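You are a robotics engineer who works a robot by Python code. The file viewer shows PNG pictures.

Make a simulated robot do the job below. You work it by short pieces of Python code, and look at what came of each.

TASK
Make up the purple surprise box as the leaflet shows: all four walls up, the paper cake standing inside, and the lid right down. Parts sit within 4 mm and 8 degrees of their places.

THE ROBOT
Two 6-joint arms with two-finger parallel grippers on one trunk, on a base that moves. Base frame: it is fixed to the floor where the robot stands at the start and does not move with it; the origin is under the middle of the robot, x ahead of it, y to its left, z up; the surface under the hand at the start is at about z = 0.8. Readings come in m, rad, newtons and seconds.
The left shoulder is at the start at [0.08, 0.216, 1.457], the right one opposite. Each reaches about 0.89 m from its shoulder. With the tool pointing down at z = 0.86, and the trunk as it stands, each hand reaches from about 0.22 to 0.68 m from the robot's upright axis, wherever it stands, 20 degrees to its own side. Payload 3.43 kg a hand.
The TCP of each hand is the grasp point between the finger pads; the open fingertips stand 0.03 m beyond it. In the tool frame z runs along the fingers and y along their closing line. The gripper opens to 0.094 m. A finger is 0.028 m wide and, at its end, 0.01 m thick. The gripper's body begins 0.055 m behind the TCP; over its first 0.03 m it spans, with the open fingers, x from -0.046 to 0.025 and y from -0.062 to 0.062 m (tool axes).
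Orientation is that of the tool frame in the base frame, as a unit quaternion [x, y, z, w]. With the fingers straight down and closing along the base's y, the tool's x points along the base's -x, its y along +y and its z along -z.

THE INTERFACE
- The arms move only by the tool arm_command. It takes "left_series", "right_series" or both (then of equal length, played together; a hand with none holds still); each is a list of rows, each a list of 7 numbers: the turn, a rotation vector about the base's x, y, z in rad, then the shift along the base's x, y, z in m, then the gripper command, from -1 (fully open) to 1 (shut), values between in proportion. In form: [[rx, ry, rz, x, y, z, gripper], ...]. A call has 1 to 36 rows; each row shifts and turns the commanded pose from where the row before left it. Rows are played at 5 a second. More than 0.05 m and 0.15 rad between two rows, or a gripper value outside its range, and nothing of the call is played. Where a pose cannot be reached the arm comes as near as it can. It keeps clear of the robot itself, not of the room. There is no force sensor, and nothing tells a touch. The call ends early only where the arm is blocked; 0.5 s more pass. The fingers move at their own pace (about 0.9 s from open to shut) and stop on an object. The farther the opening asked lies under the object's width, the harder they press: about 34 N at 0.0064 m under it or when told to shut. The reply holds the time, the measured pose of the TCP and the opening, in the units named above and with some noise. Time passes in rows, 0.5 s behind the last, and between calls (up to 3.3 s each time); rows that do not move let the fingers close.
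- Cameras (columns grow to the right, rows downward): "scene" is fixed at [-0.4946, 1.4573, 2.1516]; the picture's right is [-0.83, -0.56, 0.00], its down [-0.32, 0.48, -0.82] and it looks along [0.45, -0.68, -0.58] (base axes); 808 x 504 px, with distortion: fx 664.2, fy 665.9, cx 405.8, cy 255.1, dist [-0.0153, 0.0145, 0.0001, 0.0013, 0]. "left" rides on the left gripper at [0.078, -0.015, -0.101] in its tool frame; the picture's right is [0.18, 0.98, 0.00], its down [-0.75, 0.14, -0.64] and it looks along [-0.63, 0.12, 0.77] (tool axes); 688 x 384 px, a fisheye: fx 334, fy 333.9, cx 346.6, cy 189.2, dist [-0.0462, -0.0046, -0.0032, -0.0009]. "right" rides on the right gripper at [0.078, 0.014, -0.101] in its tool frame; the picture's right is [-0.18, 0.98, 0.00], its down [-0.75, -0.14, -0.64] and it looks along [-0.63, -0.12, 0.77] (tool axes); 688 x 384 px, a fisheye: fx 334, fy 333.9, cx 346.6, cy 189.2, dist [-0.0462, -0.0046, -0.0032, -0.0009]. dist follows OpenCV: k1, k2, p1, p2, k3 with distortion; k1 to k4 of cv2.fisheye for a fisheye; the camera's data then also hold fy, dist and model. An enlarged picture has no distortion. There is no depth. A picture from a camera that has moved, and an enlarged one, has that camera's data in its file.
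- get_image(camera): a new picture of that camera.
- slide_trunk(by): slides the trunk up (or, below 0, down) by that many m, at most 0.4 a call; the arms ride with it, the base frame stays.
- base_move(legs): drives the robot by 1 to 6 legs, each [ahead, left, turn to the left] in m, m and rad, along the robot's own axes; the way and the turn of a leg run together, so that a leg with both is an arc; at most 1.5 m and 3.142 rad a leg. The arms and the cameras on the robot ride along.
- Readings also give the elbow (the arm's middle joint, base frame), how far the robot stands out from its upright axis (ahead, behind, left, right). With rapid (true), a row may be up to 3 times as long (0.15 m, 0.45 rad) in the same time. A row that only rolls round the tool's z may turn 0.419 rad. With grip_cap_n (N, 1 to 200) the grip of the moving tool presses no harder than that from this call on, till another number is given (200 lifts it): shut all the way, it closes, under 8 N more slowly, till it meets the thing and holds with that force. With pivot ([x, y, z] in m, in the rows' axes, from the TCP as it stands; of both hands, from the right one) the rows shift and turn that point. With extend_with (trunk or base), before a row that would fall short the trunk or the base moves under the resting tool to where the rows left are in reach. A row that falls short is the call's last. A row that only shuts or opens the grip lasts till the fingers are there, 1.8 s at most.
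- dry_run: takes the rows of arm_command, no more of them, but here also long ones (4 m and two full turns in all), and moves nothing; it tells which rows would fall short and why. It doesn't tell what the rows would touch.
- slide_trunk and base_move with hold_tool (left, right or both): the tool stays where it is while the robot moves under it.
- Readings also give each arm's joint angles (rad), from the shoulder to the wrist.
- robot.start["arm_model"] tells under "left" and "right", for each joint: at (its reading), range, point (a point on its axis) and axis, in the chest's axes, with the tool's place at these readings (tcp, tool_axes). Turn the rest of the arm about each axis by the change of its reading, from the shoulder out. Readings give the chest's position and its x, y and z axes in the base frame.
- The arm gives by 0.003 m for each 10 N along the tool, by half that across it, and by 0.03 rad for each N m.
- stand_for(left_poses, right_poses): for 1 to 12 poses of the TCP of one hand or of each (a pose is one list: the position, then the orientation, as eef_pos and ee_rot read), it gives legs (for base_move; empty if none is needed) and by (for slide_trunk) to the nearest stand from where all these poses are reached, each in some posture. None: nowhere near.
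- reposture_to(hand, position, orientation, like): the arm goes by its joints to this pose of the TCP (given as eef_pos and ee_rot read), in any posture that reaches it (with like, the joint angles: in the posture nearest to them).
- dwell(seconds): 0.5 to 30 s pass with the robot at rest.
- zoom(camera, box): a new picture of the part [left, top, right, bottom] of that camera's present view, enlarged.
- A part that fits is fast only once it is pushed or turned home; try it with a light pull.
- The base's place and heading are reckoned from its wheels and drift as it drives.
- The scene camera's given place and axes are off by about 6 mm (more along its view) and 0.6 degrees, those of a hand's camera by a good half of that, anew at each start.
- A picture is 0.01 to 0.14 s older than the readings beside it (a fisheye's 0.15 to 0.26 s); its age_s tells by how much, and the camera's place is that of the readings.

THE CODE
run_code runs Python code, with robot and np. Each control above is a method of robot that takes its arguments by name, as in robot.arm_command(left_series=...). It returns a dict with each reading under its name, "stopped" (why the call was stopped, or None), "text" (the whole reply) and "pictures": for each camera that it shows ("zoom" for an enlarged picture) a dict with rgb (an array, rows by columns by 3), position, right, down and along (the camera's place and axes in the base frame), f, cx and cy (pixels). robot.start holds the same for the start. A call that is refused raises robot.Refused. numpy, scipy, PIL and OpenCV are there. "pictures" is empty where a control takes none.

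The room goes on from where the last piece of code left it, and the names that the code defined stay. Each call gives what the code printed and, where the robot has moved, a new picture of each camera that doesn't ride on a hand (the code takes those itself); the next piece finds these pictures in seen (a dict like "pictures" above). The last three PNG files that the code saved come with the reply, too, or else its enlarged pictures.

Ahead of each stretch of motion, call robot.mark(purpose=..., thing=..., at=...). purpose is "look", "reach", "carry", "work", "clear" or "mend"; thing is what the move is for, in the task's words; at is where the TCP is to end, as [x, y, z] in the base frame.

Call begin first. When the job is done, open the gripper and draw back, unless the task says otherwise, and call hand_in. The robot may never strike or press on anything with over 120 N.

Request:
begin()

```text
The code runs in /workdir/runs/start0.
clock: 0.0
left_eef_pos: [0.517, 0.1577, 1.01]
left_ee_rot: [0.0, 1.0, -0.001, 0.0]
left_gripper_width: 0.094
left_joint angles: [-0.131, 0.279, 0.0, 1.717, 0.0, -1.997, 0.131]
left_elbow: [0.2131, 0.1995, 1.1201]
right_eef_pos: [0.5716, -0.2759, 1.0099]
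right_ee_rot: [0.0, 1.0, 0.001, 0.0]
right_gripper_width: 0.0937
right_joint angles: [0.122, 0.426, 0.0, 1.494, 0.0, -1.92, -0.122]
right_elbow: [0.2643, -0.2387, 1.1413]
trunk travel left (down, up): [-0.788, 0.052]
robot x, y, heading: [0.003, 0.0002, 0.007]
stands out: [0.617, 0.332, 0.304, 0.338]
chest position: [0.0003, -0.0001, 1.4569]
chest axes: [[1.0, 0.0, -0.0003], [0.0, 1.0, 0.0], [0.0003, 0.0, 1.0]]
at 0 s; pictures: scene
```

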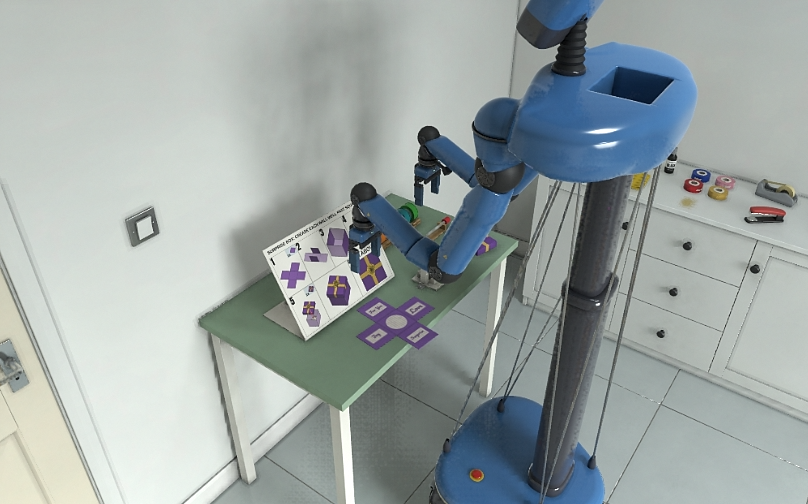

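```python
from PIL import Image
def save(p,name,scale=1):
    im=Image.fromarray(np.asarray(p['rgb']).astype(np.uint8))
    if scale!=1: im=im.resize((int(im.width*scale),int(im.height*scale)),Image.LANCZOS)
    im.save(name)
print(robot.start.keys())
z=robot.zoom(camera='scene',box=[255,195,405,345]); print(z['text']); save(z['pictures']['zoom'],'leaf.png')
L=robot.get_image(camera='left'); save(L['pictures']['left'],'l.png',1.5)
R=robot.get_image(camera='right'); save(R['pictures']['right'],'r.png',1.5)
print(L['text']); print({k:v for k,v in L['pictures']['left'].items() if k!='rgb'})
print(robot.start['arm_model'])
```

```text
dict_keys(['stopped', 'text', 'clock', 'left_eef_pos', 'left_ee_rot', 'left_gripper_width', 'left_joint angles', 'left_elbow', 'right_eef_pos', 'right_ee_rot', 'right_gripper_width', 'right_joint angles', 'right_elbow', 'trunk travel left (down, up)', 'robot x, y, heading', 'stands out', 'chest position', 'chest axes', 'pictures', 'arm_model'])
3.38 times; it has an f, cx and cy of its own
taken
{'position': array([0.4379, 0.145 , 1.1113]), 'right': array([-1.840e-01,  9.829e-01,  5.000e-04]), 'down': array([0.7539, 0.1408, 0.6418]), 'along': array([ 0.6307,  0.1184, -0.7669]), 'f': 334.0, 'cx': 346.6, 'cy': 189.2, 'fy': 333.9, 'dist': array([-0.0462, -0.0046, -0.0032, -0.0009]), 'model': 'fisheye', 'age_s': 0.195}
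{'left': {'at': [-0.1309, 0.27873, 0.0, 1.71775, 0.0, -1.99631, 0.1309], 'range': [[-1.8675, 1.8675], [-1.15192, 2.16421], [0.0, 0.0], [0.03491, 2.56563], [-2.86234, 2.86234], [-2.00713, 2.00713], [-3.00197, 3.00197]], 'point': [[0.0796, 0.2157, 0.1021], [0.0796, 0.2157, 0.0002], [0.1093, 0.2118, -0.1043], [0.2138, 0.198, -0.338], [0.3208, 0.1839, -0.3297], [0.5157, 0.1582, -0.2405], [0.5158, 0.1582, -0.3105]], 'axis': [[-0.0003, 0.0, 1.0], [-0.1306, -0.9914, 0.0], [0.0, 0.0, 0.0], [-0.1306, -0.9914, 0.0], [-0.9029, 0.1189, -0.4131], [-0.1305, -0.9914, -0.0001], [-0.0004, 0.0, 1.0]], 'slides': [False, False, False, False, False, False, False], 'tcp': [0.5158, 0.1582, -0.4455], 'tool_axes': [[-1.0, 0.0, -0.0004], [0.0, 1.0, 0.0], [0.0004, 0.0, -1.0]]}, 'right': {'at': [0.12235, 0.42656, 0.0, 1.49313, 0.0, -1.91969, -0.12217], 'range': [[-1.8675, 1.8675], [-1.15192, 2.16421], [0.0, 0.0], [0.03491, 2.56563], [-2.86234, 2.86234], [-2.00713, 2.00713], [-3.00197, 3.00197]], 'point': [[0.0796, -0.2156, 0.1021], [0.0796, -0.2156, 0.0002], [0.1243, -0.2211, -0.0987], [0.262, -0.238, -0.3144], [0.3693, -0.2512, -0.3144], [0.5707, -0.2759, -0.2405], [0.5707, -0.2759, -0.3105]], 'axis': [[0.0003, 0.0, -1.0], [-0.122, -0.9925, 0.0], [0.0, 0.0, 0.0], [-0.122, -0.9925, 0.0], [0.9326, -0.1146, 0.3421], [-0.122, -0.9925, 0.0001], [0.0002, -0.0001, -1.0]], 'slides': [False, False, False, False, False, False, False], 'tcp': [0.5707, -0.276, -0.4455], 'tool_axes': [[-1.0, 0.0001, -0.0002], [0.0001, 1.0, -0.0001], [0.0002, -0.0001, -1.0]]}}
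at 0 s; pictures: leaf.png, l.png, r.png
```

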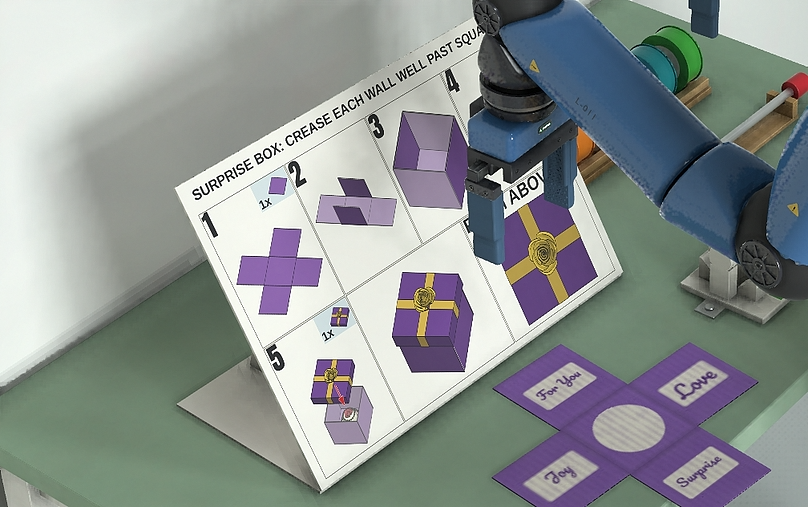

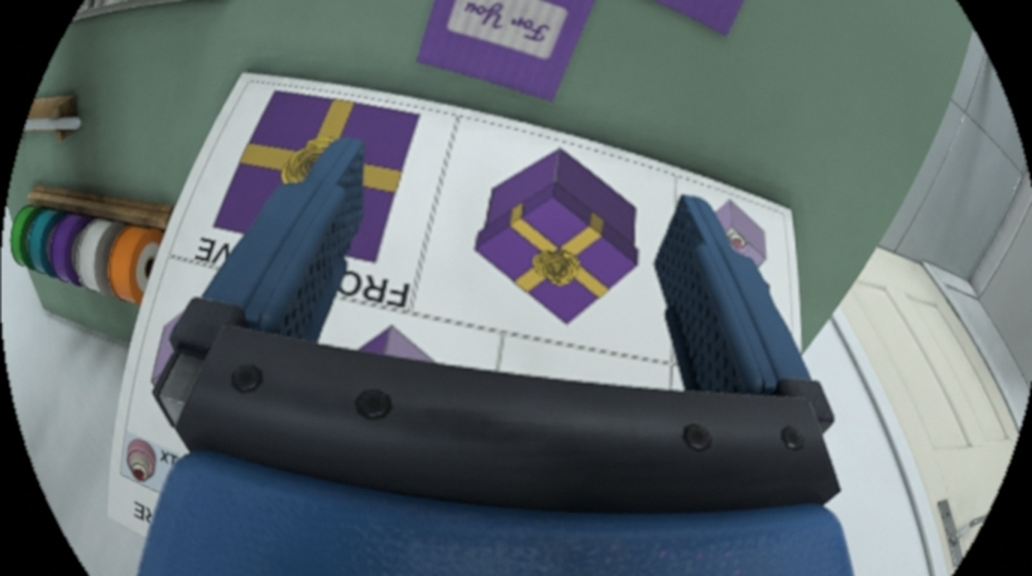

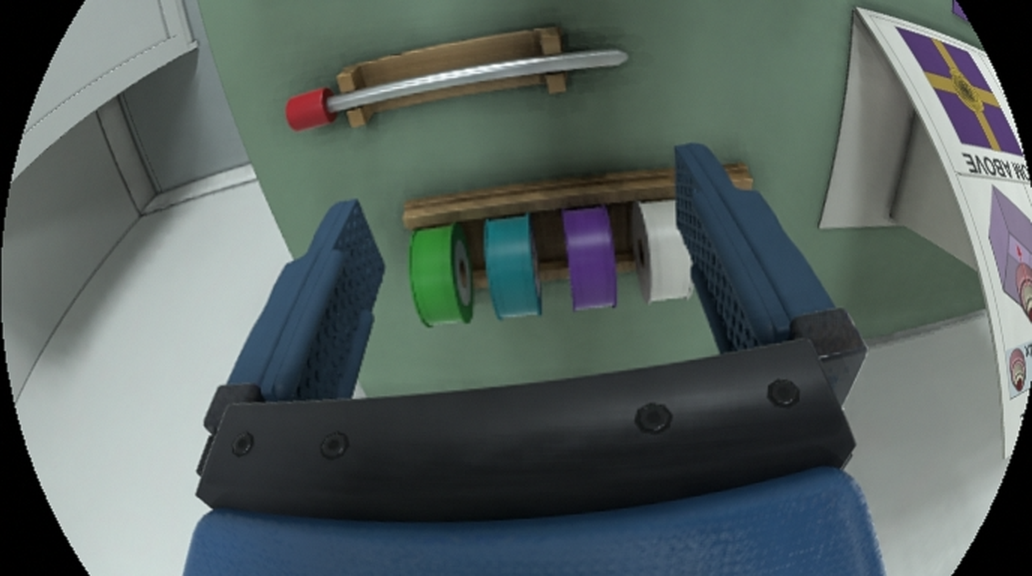

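```python
z=robot.zoom(camera='scene',box=[345,270,460,360]); print(z['text']); save(z['pictures']['zoom'],'a.png')
z=robot.zoom(camera='scene',box=[400,190,530,300]); print(z['text']); save(z['pictures']['zoom'],'b.png')
z=robot.zoom(camera='scene',box=[275,200,375,275]); print(z['text']); save(z['pictures']['zoom'],'c.png')
```

```text
5.64 times; it has an f, cx and cy of its own
4.62 times; it has an f, cx and cy of its own
6.76 times; it has an f, cx and cy of its own
at 0 s; pictures: a.png, b.png, c.png
```

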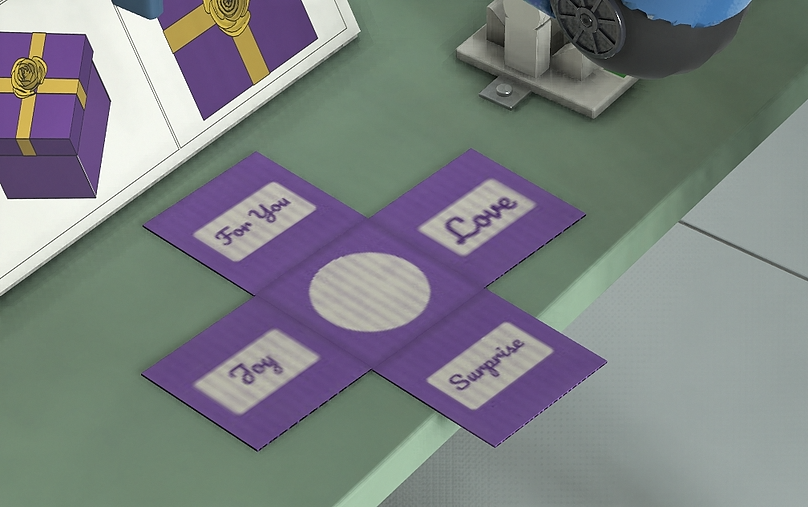

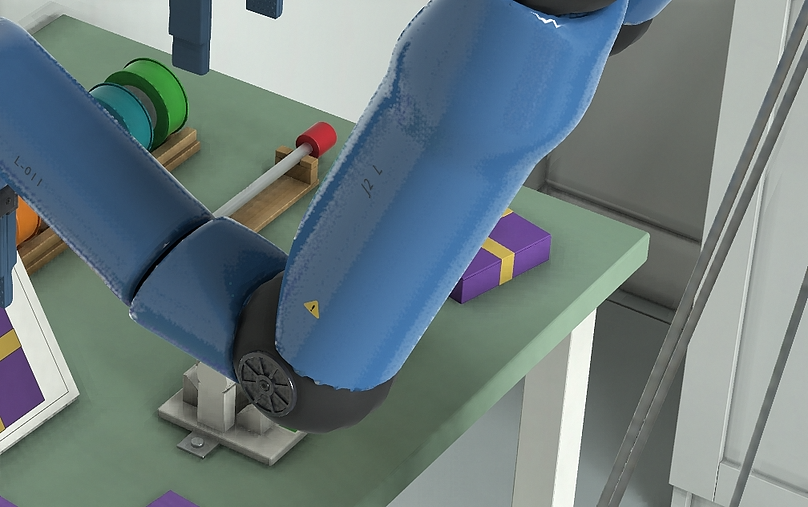

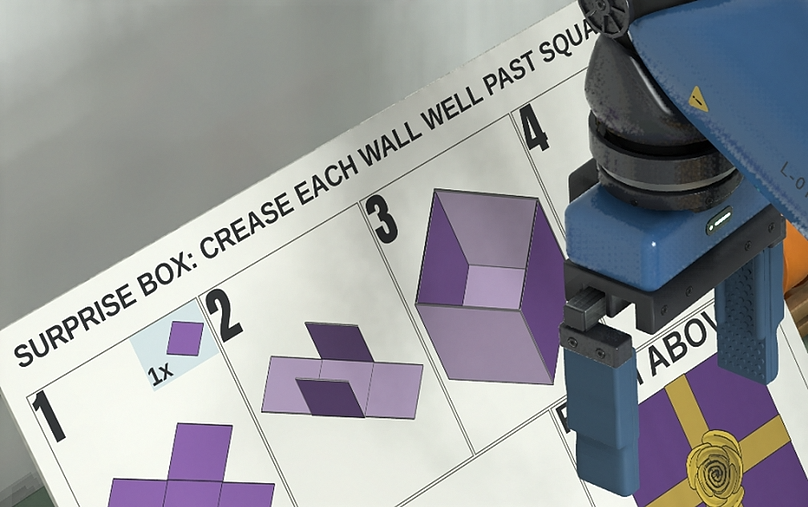

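```python
import cv2
from scipy.spatial.transform import Rotation as Rot
np.set_printoptions(precision=4,suppress=True,linewidth=150)
def ray(p,u,v):
    f=p['f']; fy=p.get('fy',f); K=np.array([[f,0,p['cx']],[0,fy,p['cy']],[0,0,1.]])
    pt=np.array([[[u,v]]],float)
    if p.get('model')=='fisheye':
        x,y=cv2.fisheye.undistortPoints(pt,K,np.array(p['dist'],float))[0,0]
    elif p.get('dist') is not None:
        x,y=cv2.undistortPoints(pt,K,np.array(p['dist'],float))[0,0]
    else: x,y=(u-p['cx'])/f,(v-p['cy'])/fy
    d=np.array(p['right'])*x+np.array(p['down'])*y+np.array(p['along'])
    return np.array(p['position'],float),d/np.linalg.norm(d)
def bp(p,u,v,z=0.8):
    o,d=ray(p,u,v); return o+d*(z-o[2])/d[2]
def proj(p,X):
    X=np.atleast_2d(np.array(X,float))-np.array(p['position'])
    c=np.stack([X@np.array(p['right']),X@np.array(p['down']),X@np.array(p['along'])],1)
    f=p['f']; fy=p.get('fy',f); K=np.array([[f,0,p['cx']],[0,fy,p['cy']],[0,0,1.]])
    if p.get('model')=='fisheye':
        r=np.hypot(c[:,0],c[:,1]); th=np.arctan2(r,c[:,2]); k=p['dist']
        td=th*(1+k[0]*th**2+k[1]*th**4+k[2]*th**6+k[3]*th**8)
        return np.stack([f*td*c[:,0]/np.maximum(r,1e-9)+p['cx'],fy*td*c[:,1]/np.maximum(r,1e-9)+p['cy']],1)
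    if p.get('dist') is not None:
        return cv2.projectPoints(c,np.zeros(3),np.zeros(3),K,np.array(p['dist'],float))[0][:,0]
    return np.stack([f*c[:,0]/c[:,2]+p['cx'],fy*c[:,1]/c[:,2]+p['cy']],1)
def tri(obs):
    A=np.zeros((3,3));b=np.zeros(3);rs=[]
    for p,u,v in obs:
        o,d=ray(p,u,v); M=np.eye(3)-np.outer(d,d); A+=M;b+=M@o; rs.append((o,M))
    X=np.linalg.solve(A,b); return X,[float(np.linalg.norm(M@(X-o))) for o,M in rs]
za=robot.zoom(camera='scene',box=[345,270,460,360])['pictures']['zoom']
print({k:v for k,v in za.items() if k!='rgb'})
pts=dict(FY1=(142,227),FY2=(255,151),c_far_right=(371,217),Lo1=(471,148),Lo2=(586,214),c_near_right=(485,288),Su1=(607,362),Su2=(497,447),c_near_left=(372,369),Jo1=(258,451),Jo2=(141,375),c_far_left=(254,295))
for k,(u,v) in pts.items(): print(k,bp(za,u,v,0.802))
print('edge',bp(za,333,506),bp(za,808,70), bp(za,540,315))
zb=robot.zoom(camera='scene',box=[400,190,530,300])['pictures']['zoom']
for k,(u,v) in dict(lidc1=(463,303),lidc2=(550,262),tabc=(649,232),jig1=(160,412),jig2=(272,465)).items(): print(k,bp(zb,u,v,0.8))
zl=robot.zoom(camera='scene',box=[255,195,405,345])['pictures']['zoom']
for k,(u,v) in dict(lf1=(322,491),lf2=(623,273),lf3=(178,404)).items(): print(k,bp(zl,u,v,0.8))
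pl=L['pictures']['left']
for (u,v),(u2,v2) in [((417/1.5,62/1.5),(255,151)),((554/1.5,101/1.5),(142,227)),((727/1.5,35/1.5),(141,375))]:
    print(tri([(pl,u,v),(za,u2,v2)]), bp(pl,u,v,0.802))
```

```text
{'position': array([-0.4946,  1.4573,  2.1516]), 'right': array([-0.8318, -0.555 ,  0.    ]), 'down': array([-0.3208,  0.4807, -0.8161]), 'along': array([ 0.453 , -0.6788, -0.5779]), 'f': 3744.9, 'cx': 422.9, 'cy': -83.8, 'age_s': 0.037}
FY1 [0.5271 0.2088 0.802 ]
FY2 [0.5141 0.1191 0.802 ]
c_far_right [0.4257 0.1307 0.802 ]
Lo1 [0.4127 0.0481 0.802 ]
Lo2 [0.3269 0.0616 0.802 ]
c_near_right [0.3397 0.1459 0.802 ]
Su1 [0.253  0.1601 0.802 ]
Su2 [0.2664 0.2477 0.802 ]
c_near_left [0.3542 0.2342 0.802 ]
Jo1 [0.3679 0.319  0.802 ]
Jo2 [0.4537 0.3063 0.802 ]
c_far_left [0.4414 0.2207 0.802 ]
edge [0.3137 0.3289 0.8   ] [ 0.2886 -0.1258  0.8   ] [0.304 0.146 0.8  ]
lidc1 [ 0.3521 -0.2673  0.8   ]
lidc2 [ 0.3224 -0.3532  0.8   ]
tabc [ 0.2768 -0.4337  0.8   ]
jig1 [ 0.4691 -0.0251  0.8   ]
jig2 [ 0.3692 -0.0175  0.8   ]
lf1 [0.5691 0.4012 0.8   ]
lf2 [ 0.5288 -0.0087  0.8   ]
lf3 [0.7574 0.3851 0.8   ]
(array([0.5336, 0.0915, 0.7746]), [0.0010162019272082511, 0.0010162019272082754]) [0.525  0.0955 0.802 ]
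(array([0.5441, 0.1888, 0.7803]), [0.0005011829756510161, 0.0005011829756506588]) [0.5376 0.1861 0.802 ]
(array([0.4638, 0.293 , 0.7866]), [0.0007360029107778819, 0.000736002910777978]) [0.4619 0.2856 0.802 ]
at 0 s; pictures: 008_zoom.png, 009_zoom.png, 010_zoom.png
```

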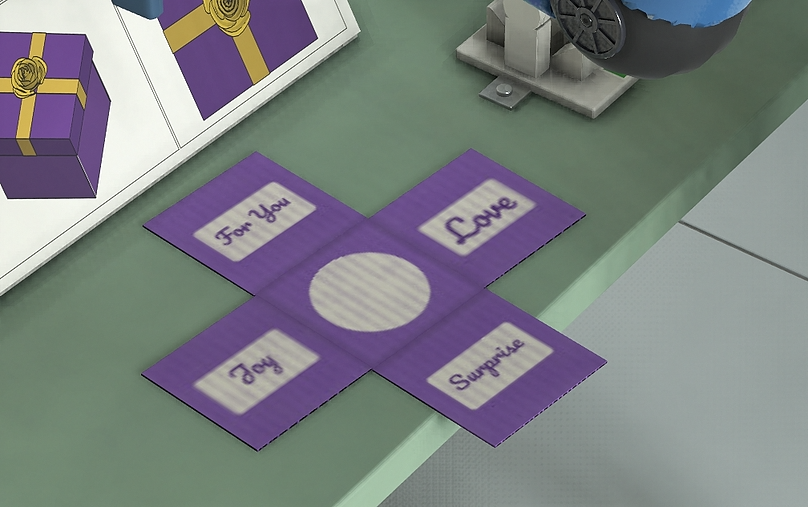

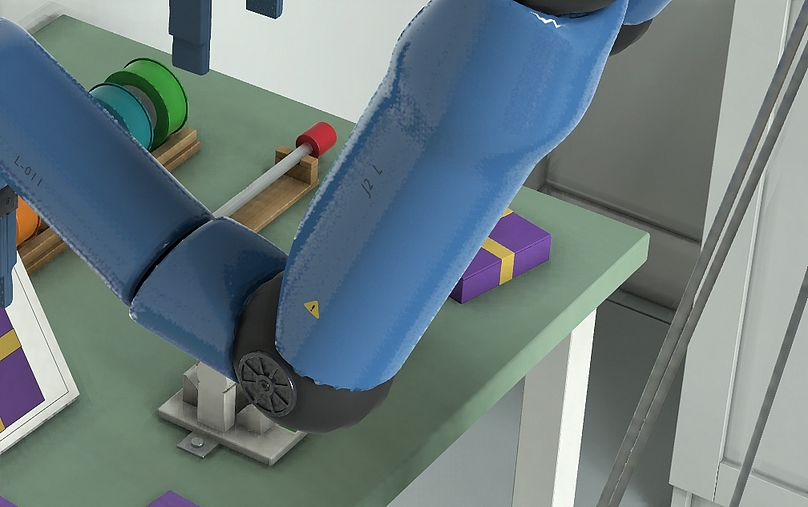

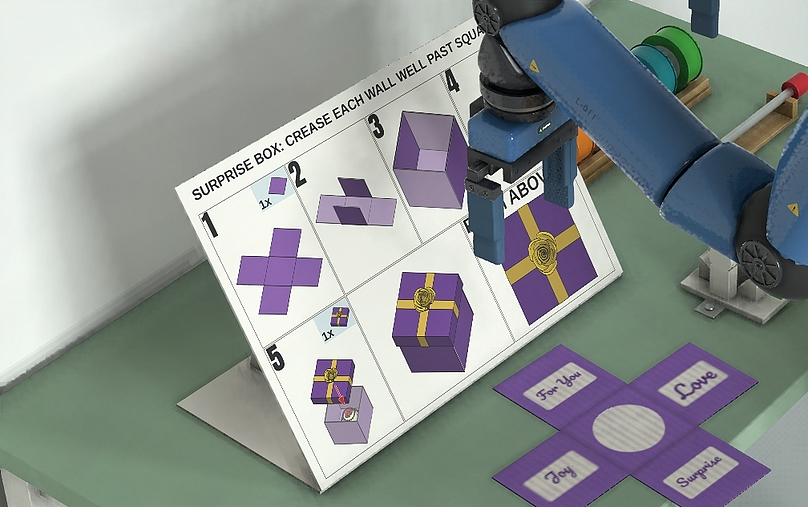

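```python
from scipy.optimize import least_squares
AM=robot.start['arm_model']
def fk(side,q,allpts=False):
    m=AM[side]; Rm=np.eye(3); t=np.zeros(3); P=[]
    for i in range(7):
        a=np.array(m['axis'][i]); p=np.array(m['point'][i]); P.append(Rm@p+t)
        if np.linalg.norm(a)<0.5: continue
        Ri=Rot.from_rotvec(a/np.linalg.norm(a)*(q[i]-m['at'][i])).as_matrix()
        t=Rm@(p-Ri@p)+t; Rm=Rm@Ri
    pos=Rm@np.array(m['tcp'])+t; Rt=Rm@np.array(m['tool_axes']).T
    return (pos,Rt,P) if allpts else (pos,Rt)
idx=[0,1,3,4,5,6]
def ik(side,pos,Rt,q0,chest=(0,0,1.4569),hd=0.):
    Rc=Rot.from_euler('z',hd).as_matrix(); pos=Rc.T@(np.array(pos)-np.array(chest)); Rt=Rc.T@Rt
    q=np.array(q0,float).copy(); m=AM[side]
    for it in range(60):
        Rm=np.eye(3); t=np.zeros(3); J=[]; 
        ax=[];pp=[]
        for i in idx:
            a=np.array(m['axis'][i]); a=a/np.linalg.norm(a); p=np.array(m['point'][i]); ax.append(Rm@a); pp.append(Rm@p+t)
            Ri=cv2.Rodrigues(a*(q[i]-m['at'][i]))[0]; t=Rm@(p-Ri@p)+t; Rm=Rm@Ri
        p_=Rm@np.array(m['tcp'])+t; R_=Rm@np.array(m['tool_axes']).T
        e=np.r_[pos-p_,0.3*cv2.Rodrigues(Rt@R_.T)[0].ravel()]
        if np.linalg.norm(e)<2e-4: break
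        ax=np.array(ax);pp=np.array(pp)
        J=np.vstack([np.cross(ax,p_-pp).T,0.3*ax.T])
        dq=np.linalg.solve(J.T@J+1e-5*np.eye(6),J.T@e); n=np.abs(dq).max()
        q[idx]+=dq*min(1,0.3/n)
    return q,np.linalg.norm(e)
def margin(side,q):
    r=np.array(AM[side]['range'])[idx]; qq=np.array(q)[idx]; return np.minimum(qq-r[:,0],r[:,1]-qq)
print(fk('right',robot.start['right_joint angles']))
def wallpose(H,yaw,th,r,sgn,diag=0):
    # H hinge mid; yaw: inward direction of flap; th fold angle; r TCP radius ; sgn=+1 camera to the left(+y), -1 right
    n=np.array([np.cos(yaw),np.sin(yaw),0]); h=np.array([-np.sin(yaw),np.cos(yaw),0]); up=np.array([0,0,1.])
    rad=-n*np.cos(th)+up*np.sin(th)
    z=-rad*np.cos(diag)+h*np.sin(diag); x=sgn*(h*np.cos(diag)+rad*np.sin(diag)); y=np.cross(z,x)
    return np.array(H)+rad*r,np.stack([x,y,z],1)
H0=np.array([0.355,0.175,0.8]); yaw0=np.radians(-8)
import time,itertools
t0=time.time(); res=[]
for bx,by,cz,sgn in itertools.product([0,-0.08,-0.16,-0.24],[0,0.1,0.2],[1.46,1.38,1.3],[1,-1]):
    q=np.array(robot.start['right_joint angles']); q[6]=0
    p,Rt=wallpose(H0,yaw0,np.pi/2,0.09,sgn); q90,e=ik('right',p,Rt,q,(bx,by,cz))
    mm=[];emax=e;Q={}
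    for seq in ([105,120,135],[75,60,45,30,15,0,-1]):
        q=q90.copy()
        for th in seq:
            p,Rt=wallpose(H0,yaw0,np.radians(max(th,0)),0.09 if th>=0 else 0.14,sgn); q,e=ik('right',p,Rt,q,(bx,by,cz)); emax=max(e,emax); mm.append(margin('right',q)); Q[th]=q.copy()
    if emax<1e-3: res.append((np.min(mm),bx,by,cz,sgn,np.min(mm,0),Q))
res.sort(key=lambda r:-r[0])
for r in res[:12]: print(r[:6]); print('   ',r[6][-1],r[6][135])
print(time.time()-t0)
```

```text
(array([ 0.5705, -0.2758, -0.4455]), array([[-1.    , -0.0001,  0.0002],
       [-0.0001,  1.    , -0.0001],
       [-0.0002, -0.0001, -1.    ]]))
(np.float64(-0.035973567375666704), 0, 0.1, 1.38, -1, array([ 0.1031,  1.0704,  0.5084,  1.4166, -0.036 ,  2.1224]))
    [-1.7644  0.2828  0.      0.5433 -1.3399 -1.8135  0.7731] [-0.4974  0.6368  0.      0.7242  0.4792 -1.992  -0.8795]
(np.float64(-0.08147882688846675), 0, 0, 1.3, -1, array([ 0.1465,  1.341 ,  0.6002,  1.3726, -0.0815,  2.3134]))
    [-1.721   0.4246  0.      0.6445 -1.4279 -1.8239  0.52  ] [-0.6438  0.8232  0.      0.6351  0.5819 -2.0026 -0.6886]
(np.float64(-0.17031071997633784), 0, 0.2, 1.38, -1, array([ 0.0256,  0.8034,  0.4801,  1.4175, -0.1703,  2.0039]))
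    [-1.8419 -0.0684  0.      1.0131 -1.3205 -1.9001  0.668 ] [-0.3235  0.4628  0.      1.0226  0.395  -2.1774 -0.998 ]
(np.float64(-0.25568995482098433), 0, 0.1, 1.3, -1, array([ 0.1032,  1.0707,  0.5099,  1.3548, -0.2557,  2.299 ]))
    [-1.7643  0.058   0.      1.1737 -1.4558 -1.8842  0.3573] [-0.4973  0.5768  0.      1.0846  0.5727 -2.2525 -0.7029]
(np.float64(-0.2899749090511716), -0.08, 0.2, 1.3, -1, array([ 0.3536,  0.8529,  0.396 ,  1.2503, -0.29  ,  1.9819]))
    [-1.5139 -0.2359  0.      1.4724 -1.5432 -1.6488  0.3354] [-0.28    0.725   0.      0.8206  0.3793 -2.2496 -1.02  ]
(np.float64(-0.4081264777464675), 0, 0.2, 1.3, -1, array([ 0.0256,  0.7938,  0.267 ,  1.3634, -0.4081,  2.155 ]))
    [-1.8419 -0.2133  0.      1.4533 -1.4299 -1.9579  0.3585] [-0.3235  0.444   0.      1.3043  0.4961 -2.4153 -0.8469]
(np.float64(-0.47557034628270767), -0.08, 0.2, 1.3, 1, array([ 0.3536,  0.8528,  0.3959,  1.2504, -0.2896, -0.4756]))
    [-1.5139 -0.2363  0.      1.4733 -1.5432 -1.6488  3.4765] [-0.2798  0.7255  0.      0.8192  0.379  -2.2489  2.121 ]
(np.float64(-0.49624840721993335), 0, 0.1, 1.3, 1, array([ 0.1032,  1.0706,  0.5097,  1.3547, -0.2555, -0.4962]))
    [-1.7643  0.0576  0.      1.1748 -1.456  -1.8843  3.4982] [-0.4971  0.577   0.      1.0838  0.5723 -2.2522  2.4381]
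(np.float64(-0.4975433672000591), 0, 0.2, 1.3, 1, array([ 0.0256,  0.7936,  0.2668,  1.3633, -0.4078, -0.4975]))
    [-1.8419 -0.2137  0.      1.4542 -1.4301 -1.9581  3.4995] [-0.3233  0.4443  0.      1.3035  0.4956 -2.4149  2.294 ]
(np.float64(-0.6582938296206584), 0, 0, 1.3, 1, array([ 0.1465,  1.3405,  0.5988,  1.3724, -0.0813, -0.6583]))
    [-1.721   0.4236  0.      0.6467 -1.4282 -1.8241  3.6603] [-0.6435  0.8237  0.      0.6337  0.5816 -2.002   2.4523]
(np.float64(-0.8069077271097673), 0, 0.2, 1.38, 1, array([ 0.0255,  0.8033,  0.4799,  1.4174, -0.1698, -0.8069]))
    [-1.842  -0.069   0.      1.0144 -1.3207 -1.9004  3.8089] [-0.3233  0.4632  0.      1.0215  0.3946 -2.1769  2.143 ]
(np.float64(-0.9109530467222258), 0, 0.1, 1.38, 1, array([ 0.1031,  1.0703,  0.5115,  1.4164, -0.0357, -0.911 ]))
    [-1.7644  0.2814  0.      0.5464 -1.3403 -1.8139  3.9129] [-0.4971  0.6374  0.      0.7228  0.4788 -1.9913  2.2614]
11.110034465789795
at 0 s; pictures: none, as the robot has not moved
```

```python
# analytic IK (spherical wrist), chest frame
def setup(side):
    m=AM[side]; q0=np.zeros(7); pos,Rt,P=fk(side,q0,True); return pos,Rt,np.array(P)
for s in ('left','right'):
    pos,Rt,P=setup(s); print(s,pos,'\n',Rt,'\n',P)
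    for i in idx:
        q=np.zeros(7); q[i]=0.1; print(i,Rot.from_matrix(fk(s,q)[1]@Rt.T).as_rotvec()*10)
```

```text
left [ 0.0798  0.2156 -0.8848] 
 [[-1.      0.0002  0.0002]
 [ 0.0002  1.     -0.    ]
 [-0.0002 -0.     -1.    ]] 
 [[ 0.0796  0.2157  0.1021]
 [ 0.0796  0.2157  0.0002]
 [ 0.0796  0.2157 -0.1085]
 [ 0.1167  0.2157 -0.3622]
 [ 0.0797  0.2157 -0.4639]
 [ 0.0797  0.2156 -0.6798]
 [ 0.0798  0.2156 -0.7498]]
0 [-0.0003  0.      1.    ]
1 [-0.0001 -1.      0.    ]
3 [-0.0001 -1.      0.    ]
4 [-0.0002 -0.      1.    ]
5 [-0.0002 -1.     -0.    ]
6 [-0.0002  0.      1.    ]
right [ 0.0799 -0.2156 -0.8848] 
 [[-1.     -0.0002  0.0002]
 [-0.0002  1.      0.    ]
 [-0.0002  0.     -1.    ]] 
 [[ 0.0796 -0.2156  0.1021]
 [ 0.0796 -0.2156  0.0002]
 [ 0.0797 -0.2156 -0.1085]
 [ 0.1167 -0.2156 -0.3622]
 [ 0.0798 -0.2156 -0.4638]
 [ 0.0799 -0.2156 -0.6798]
 [ 0.0799 -0.2156 -0.7498]]
0 [ 0.0003  0.     -1.    ]
1 [ 0. -1.  0.]
3 [ 0. -1.  0.]
4 [ 0.0003  0.     -1.    ]
5 [ 0.0001 -1.      0.    ]
6 [ 0.0002  0.     -1.    ]
at 0 s; pictures: none, as the robot has not moved
```

```python
def Rz(a): c,s=np.cos(a),np.sin(a); return np.array([[c,-s,0],[s,c,0],[0,0,1.]])
def Ry(a): c,s=np.cos(a),np.sin(a); return np.array([[c,0,s],[0,1,0],[-s,0,c]])
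def Rx(a): c,s=np.cos(a),np.sin(a); return np.array([[1,0,0],[0,c,-s],[0,s,c]])
R0=np.diag([-1.,1,-1])
l1=np.hypot(0.0371,0.3624); a1=np.arctan2(0.0371,0.3624); l2=np.hypot(0.037,0.3176); a2=np.arctan2(0.037,0.3176)
def wrap(a): return (a+np.pi)%(2*np.pi)-np.pi
def aik(side,pos,Rt,chest=(0,0,1.4569),hd=0.,flip=1):
    sg=1 if side=='left' else -1
    Rc=Rz(hd); p=Rc.T@(np.array(pos)-np.array(chest)); Rt=Rc.T@Rt
    w=p-0.205*Rt[:,2]-np.array([0.0796,sg*0.2156,0.0002])
    az=np.arctan2(w[1],w[0]); rho=np.hypot(w[0],w[1]); d=np.hypot(rho,w[2])
    c=(d*d-l1*l1-l2*l2)/(2*l1*l2)
    if c>1: return None,d
    b=np.arccos(c); q4=b+a1+a2
    q2=np.arctan2(rho,-w[2])-np.arctan2(l2*np.sin(b),l1+l2*np.cos(b))-a1
    M=(Rz(az)@Ry(-(q2+q4))).T@Rt@R0.T  # = Rz(a)Ry(-q6)Rz(c)
    be=np.arccos(np.clip(M[2,2],-1,1))*flip
    s=np.sign(np.sin(be)) or 1
    a=np.arctan2(s*M[1,2],s*M[0,2]); cc=np.arctan2(s*M[2,1],-s*M[2,0])
    return np.array([sg*az,q2,0,q4,sg*a,-be,sg*cc]),d
for s in ('left','right'):
    st=robot.start; print(aik(s,st[s+'_eef_pos'],Rot.from_quat(st[s+'_ee_rot']).as_matrix())[0],st[s+'_joint angles'])
res=[]
for rho,psi,sz,dg in itertools.product(np.arange(0.2,0.66,0.04),range(0,91,15),np.arange(1.05,1.51,0.05),[0,15,25,35]):
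    # shoulder at origin, hinge straight ahead
    H=np.array([rho+0.0796,-0.2156,0.8]); mm=9;dm=0
    for th in [-1,0,20,45,70,90,110,135]:
        p,Rt=wallpose(H,np.radians(psi),np.radians(max(th,0)),0.09,1,-np.radians(dg))
        if th<0: p=p-0.05*Rt[:,2]
        q,d=aik('right',p,Rt,(0,0,sz))
        if q is None: mm=-9;break
        mg=margin('right',q); mm=min(mm,mg[1],mg[2],mg[3],mg[4],(0.679-d)*6)
    res.append((mm,rho,psi,sz,dg))
for dg in [0,15,25,35]:
    rr=sorted([r for r in res if r[4]==dg],key=lambda r:-r[0])
    print(dg); print(np.array(rr[:6]))
```

```text
[-0.1307  0.2809  0.      1.7102  0.0022 -1.9908  0.1316] [-0.131, 0.279, 0.0, 1.717, 0.0, -1.997, 0.131]
[ 0.1228  0.4281  0.      1.486   0.0021 -1.9144 -0.1221] [0.122, 0.426, 0.0, 1.494, 0.0, -1.92, -0.122]
code6:15: RuntimeWarning: invalid value encountered in arccos
  b=np.arccos(c); q4=b+a1+a2
0
[[ 0.0199  0.32   30.      1.45    0.    ]
 [-0.0266  0.44   60.      1.35    0.    ]
 [-0.0268  0.36   45.      1.4     0.    ]
 [-0.0271  0.28   15.      1.45    0.    ]
 [-0.0343  0.28   30.      1.45    0.    ]
 [-0.0497  0.36   30.      1.4     0.    ]]
15
[[ 0.092   0.44   60.      1.35   15.    ]
 [ 0.0851  0.32   30.      1.45   15.    ]
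 [ 0.0671  0.36   60.      1.4    15.    ]
 [ 0.0638  0.52   75.      1.25   15.    ]
 [ 0.0637  0.4    45.      1.4    15.    ]
 [ 0.0585  0.48   60.      1.3    15.    ]]
25
[[ 0.2059  0.48   75.      1.3    25.    ]
 [ 0.2033  0.52   75.      1.25   25.    ]
 [ 0.1965  0.6    75.      1.2    25.    ]
 [ 0.1805  0.44   75.      1.3    25.    ]
 [ 0.1731  0.44   60.      1.35   25.    ]
 [ 0.1686  0.48   60.      1.35   25.    ]]
35
[[ 0.3561  0.52   75.      1.25   35.    ]
 [ 0.3554  0.6    75.      1.2    35.    ]
 [ 0.3374  0.48   75.      1.3    35.    ]
 [ 0.3264  0.44   75.      1.3    35.    ]
 [ 0.3096  0.56   75.      1.2    35.    ]
 [ 0.3047  0.56   75.      1.25   35.    ]]
at 0 s; pictures: none, as the robot has not moved
```

```python
H0=np.array([0.36,0.165,0.8])
def evalstand(side,bx,by,hd,sz,ths,sgn,dg=0,yaw=yaw0,r=0.09,H=None,flip=1):
    out=[]
    for th in ths:
        p,Rt=wallpose(H0 if H is None else H,yaw,np.radians(max(th,0)),r,sgn,np.radians(dg))
        if th<0: p=p-0.04*Rt[:,2]
        q,d=aik(side,p,Rt,(bx,by,sz),hd,flip)
        if q is None or np.isnan(q).any(): return None
        out.append(np.r_[q,d])
    return np.array(out)
def score(side,o):
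    if o is None: return -9
    mg=np.array([margin(side,r[:7]) for r in o]); return min(mg[:,:5].min(),((0.683-o[:,7])*8).min())
res=[]
for bx,by,sz in itertools.product(np.arange(-0.2,0.011,0.025),np.arange(-0.45,0.06,0.05),np.arange(1.26,1.51,0.02)):
    hd=0.35
    o=evalstand('left',bx,by,hd,sz,[-1,0,30,60,90,125],1)
    res.append((score('left',o),bx,by,hd,sz))
res.sort(key=lambda r:-r[0]); print(np.array(res[:12]))
for r in res[:3]:
    for sgn in (1,-1): print(evalstand('left',*r[1:],[-1,0,30,60,90,125],sgn))
z=robot.zoom(camera='scene',box=[380,230,700,504]); save(z['pictures']['zoom'],'a.png'); zz=z['pictures']['zoom']
```

```text
[[ 0.1163 -0.     -0.25    0.35    1.42  ]
 [ 0.1097 -0.     -0.15    0.35    1.44  ]
 [ 0.105  -0.     -0.2     0.35    1.44  ]
 [ 0.0958 -0.025  -0.05    0.35    1.42  ]
 [ 0.0953 -0.025  -0.1     0.35    1.42  ]
 [ 0.0928 -0.     -0.3     0.35    1.4   ]
 [ 0.0886 -0.025  -0.15    0.35    1.42  ]
 [ 0.0881 -0.     -0.35    0.35    1.36  ]
 [ 0.0843 -0.     -0.1     0.35    1.44  ]
 [ 0.0829 -0.     -0.05    0.35    1.44  ]
 [ 0.0811 -0.     -0.1     0.35    1.46  ]
 [ 0.0777 -0.025   0.05    0.35    1.4   ]]
[[ 1.1031  0.0235  0.      0.7204  1.5547 -1.5856  2.3145  0.6627]
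 [ 0.9328  0.032   0.      0.7096  1.6806 -1.4707  2.307   0.6636]
 [ 0.7725 -0.2518  0.      1.5791  1.0982 -1.1854  3.0753  0.5324]
 [ 0.4178 -0.1668  0.      1.8498  0.4146 -1.3603 -2.4991  0.4698]
 [ 0.126   0.1353  0.      1.6419  0.     -1.7772 -2.1865  0.5187]
 [-0.0523  0.6667  0.      0.6465 -0.257  -1.8689 -2.0136  0.6685]]
[[ 1.1031  0.0235  0.      0.7204  1.5547 -1.5856 -0.8271  0.6627]
 [ 0.9328  0.032   0.      0.7096  1.6806 -1.4707 -0.8346  0.6636]
 [ 0.7725 -0.2518  0.      1.5791  1.0982 -1.1854 -0.0663  0.5324]
 [ 0.4178 -0.1668  0.      1.8498  0.4146 -1.3603  0.6425  0.4698]
 [ 0.126   0.1353  0.      1.6419  0.     -1.7772  0.9551  0.5187]
 [-0.0523  0.6667  0.      0.6465 -0.257  -1.8689  1.128   0.6685]]
[[ 1.0157 -0.1719  0.      0.8122  1.6233 -1.5317  2.2101  0.6542]
 [ 0.7327 -0.1512  0.      0.7943  1.8537 -1.3646  2.1844  0.656 ]
 [ 0.4995 -0.4433  0.      1.6438  1.1849 -0.8963  3.0682  0.5183]
 [ 0.1105 -0.3249  0.      1.9195  0.312  -1.1681 -2.2315  0.4523]
 [-0.1171  0.035   0.      1.7008  0.     -1.7358 -1.9433  0.5054]
 [-0.2335  0.5937  0.      0.7119 -0.154  -1.8974 -1.8319  0.6634]]
[[ 1.0157 -0.1719  0.      0.8122  1.6233 -1.5317 -0.9315  0.6542]
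 [ 0.7327 -0.1512  0.      0.7943  1.8537 -1.3646 -0.9572  0.656 ]
 [ 0.4995 -0.4433  0.      1.6438  1.1849 -0.8963 -0.0734  0.5183]
 [ 0.1105 -0.3249  0.      1.9195  0.312  -1.1681  0.9101  0.4523]
 [-0.1171  0.035   0.      1.7008  0.     -1.7358  1.1983  0.5054]
 [-0.2335  0.5937  0.      0.7119 -0.154  -1.8974  1.3097  0.6634]]
[[ 1.0711 -0.0373  0.      0.6784  1.5788 -1.5648  2.2119  0.6661]
 [ 0.8574 -0.0225  0.      0.6612  1.7516 -1.4381  2.1974  0.6674]
 [ 0.6645 -0.343   0.      1.5803  1.1465 -1.0531  3.0352  0.5321]
 [ 0.281  -0.2533  0.      1.8631  0.3771 -1.2401 -2.3979  0.4665]
 [ 0.01    0.0754  0.      1.6533  0.     -1.7286 -2.0704  0.5162]
 [-0.1412  0.6407  0.      0.6267 -0.2048 -1.8439 -1.916   0.6699]]
[[ 1.0711 -0.0373  0.      0.6784  1.5788 -1.5648 -0.9297  0.6661]
 [ 0.8574 -0.0225  0.      0.6612  1.7516 -1.4381 -0.9442  0.6674]
 [ 0.6645 -0.343   0.      1.5803  1.1465 -1.0531 -0.1064  0.5321]
 [ 0.281  -0.2533  0.      1.8631  0.3771 -1.2401  0.7437  0.4665]
 [ 0.01    0.0754  0.      1.6533  0.     -1.7286  1.0712  0.5162]
 [-0.1412  0.6407  0.      0.6267 -0.2048 -1.8439  1.2256  0.6699]]
at 0 s; pictures: a.png
```

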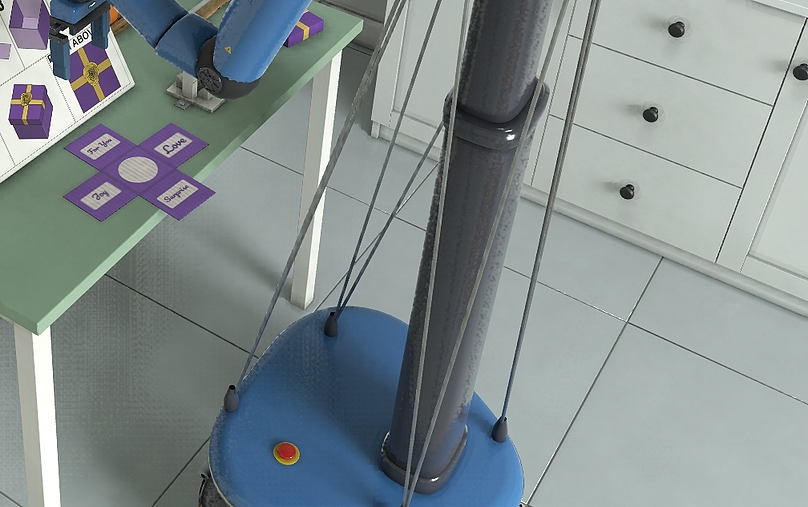

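```python
poses=[]
for th in [-1,0,45,90,125]:
    p,Rt=wallpose(H0,yaw0,np.radians(max(th,0)),0.09,-1)
    if th<0: p=p-0.04*Rt[:,2]
    poses.append(list(p)+list(Rot.from_matrix(Rt).as_quat()))
print(robot.stand_for(left_poses=poses)['text'])
for bx,by,sz in [(-0.075,-0.19,1.44),(-0.07,-0.19,1.44),(-0.07,-0.19,1.43),(-0.06,-0.19,1.44)]:
    print(bx,by,sz); print(evalstand('left',bx,by,0,sz,[-1,0,90,120,130],-1))
robot.mark(purpose='reach',thing='near wall of the purple surprise box',at=[0.23,0.183,0.80])
r=robot.base_move(legs=[[-0.072,-0.19,0]]); print(r['text'])
L1=robot.get_image(camera='left')['pictures']['left']; save(L1,'l.png',1.5)
R1=robot.get_image(camera='right')['pictures']['right']; save(R1,'r.png',1.5)
zb=robot.zoom(camera='scene',box=[390,190,530,300])['pictures']['zoom']; save(zb,'b.png')
```

```text
legs: None
by: None
-0.075 -0.19 1.44
None
-0.07 -0.19 1.44
None
-0.07 -0.19 1.43
[[ 1.4708 -0.0757  0.      0.7798  1.5406 -1.5965 -0.8671  0.6573]
 [ 1.2585 -0.0681  0.      0.7716  1.703  -1.4594 -0.8746  0.6581]
 [ 0.3786  0.0587  0.      1.7045  0.     -1.7632  1.0525  0.5046]
 [ 0.235   0.4736  0.      0.9952 -0.1987 -1.9549  1.1673  0.6333]
 [ 0.207   0.7719  0.      0.3529 -0.2255 -1.7874  1.2516  0.6825]]
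-0.06 -0.19 1.44
[[ 1.5243 -0.0299  0.      0.6698  1.496  -1.6263 -0.9329  0.6667]
 [ 1.3094 -0.0281  0.      0.6677  1.6686 -1.4982 -0.9347  0.6669]
 [ 0.3887  0.0315  0.      1.7049  0.     -1.7364  1.0425  0.5044]
 [ 0.2397  0.4455  0.      1.0088 -0.1998 -1.9397  1.1655  0.6315]
 [ 0.2108  0.7216  0.      0.417  -0.2286 -1.8001  1.245   0.6807]]
clock: 2.4
left_eef_pos: [0.4446, -0.0323, 1.0114]
left_ee_rot: [-0.001, 1.0, 0.0, 0.0]
left_gripper_width: 0.094
left_joint angles: [-0.131, 0.279, 0.0, 1.717, 0.0, -1.997, 0.131]
left_elbow: [0.1448, 0.0091, 1.1185]
right_eef_pos: [0.5014, -0.4652, 1.0088]
right_ee_rot: [-0.001, 1.0, 0.002, 0.0]
right_gripper_width: 0.0937
right_joint angles: [0.122, 0.426, 0.0, 1.494, 0.0, -1.92, -0.122]
right_elbow: [0.1928, -0.4272, 1.1414]
trunk travel left (down, up): [-0.788, 0.052]
robot x, y, heading: [-0.0687, -0.1891, 0.007]
stands out: [0.617, 0.398, 0.347, 0.346]
chest position: [-0.0712, -0.192, 1.4563]
chest axes: [[1.0, 0.0019, 0.0002], [-0.0019, 1.0, 0.0012], [-0.0002, -0.0012, 1.0]]
at 2 s; pictures: scene, l.png, r.png, b.png
```

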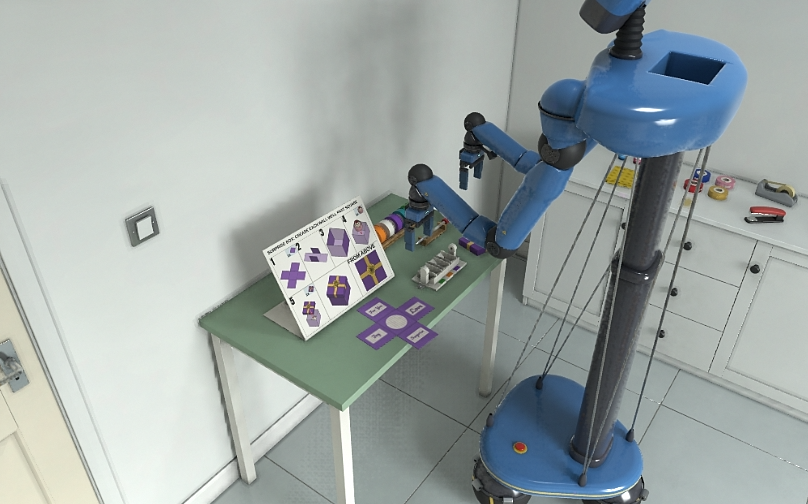

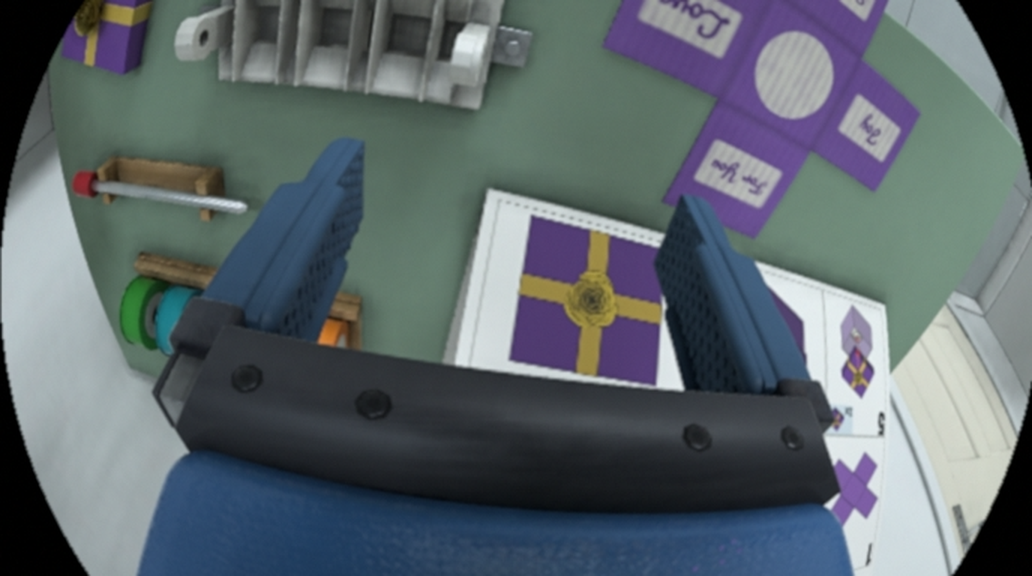

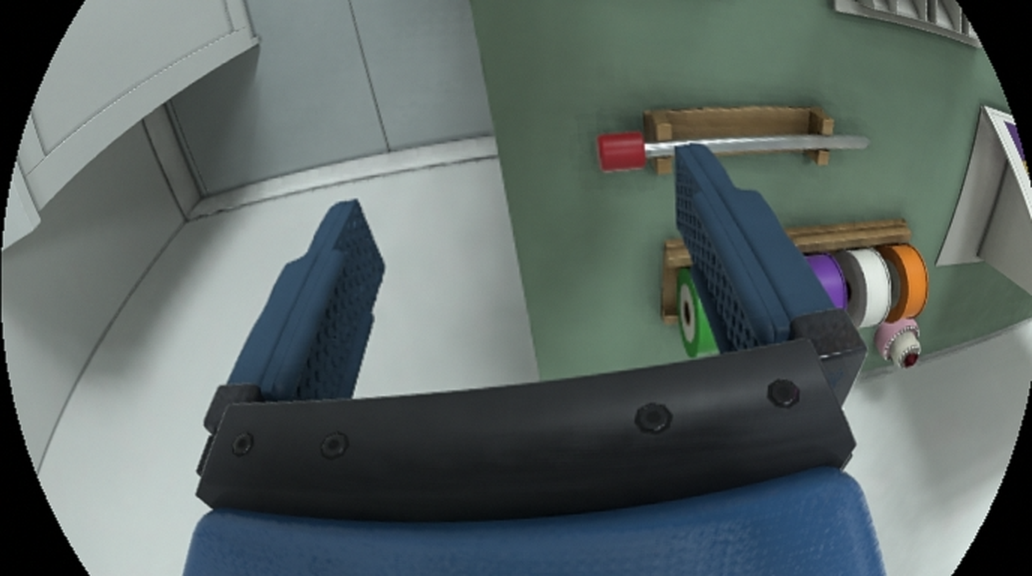

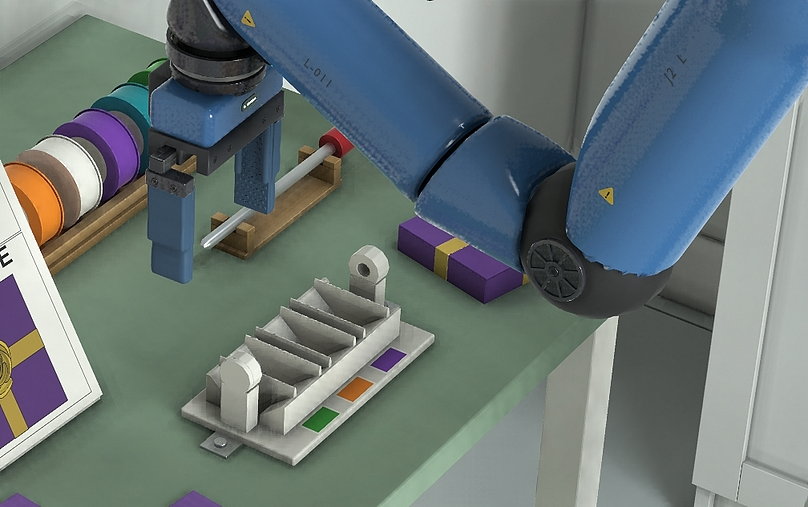

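```python
zl2=robot.zoom(camera='scene',box=[300,195,400,295])['pictures']['zoom']; save(zl2,'a.png')
zc=robot.zoom(camera='right',box=[560,185,640,265])['pictures']['zoom']; save(zc,'b.png')
zbl=robot.zoom(camera='left',box=[390,0,630,170])['pictures']['zoom']; save(zbl,'c.png')
print({k:v for k,v in zbl.items() if k!='rgb'})
print(bp(R1,898/1.5,340/1.5,0.81), bp(R1,912/1.5,358/1.5,0.86))
```

```text
{'position': array([ 0.3655, -0.0462,  1.1121]), 'right': array([-0.1866,  0.9825,  0.0012]), 'down': array([0.7519, 0.1421, 0.6438]), 'along': array([ 0.6323,  0.121 , -0.7652]), 'f': 461.9, 'cx': -60.6, 'cy': 607.2, 'age_s': 0.172}
[ 0.8396 -0.0721  0.81  ] [ 0.8109 -0.093   0.86  ]
at 2 s; pictures: a.png, b.png, c.png
```

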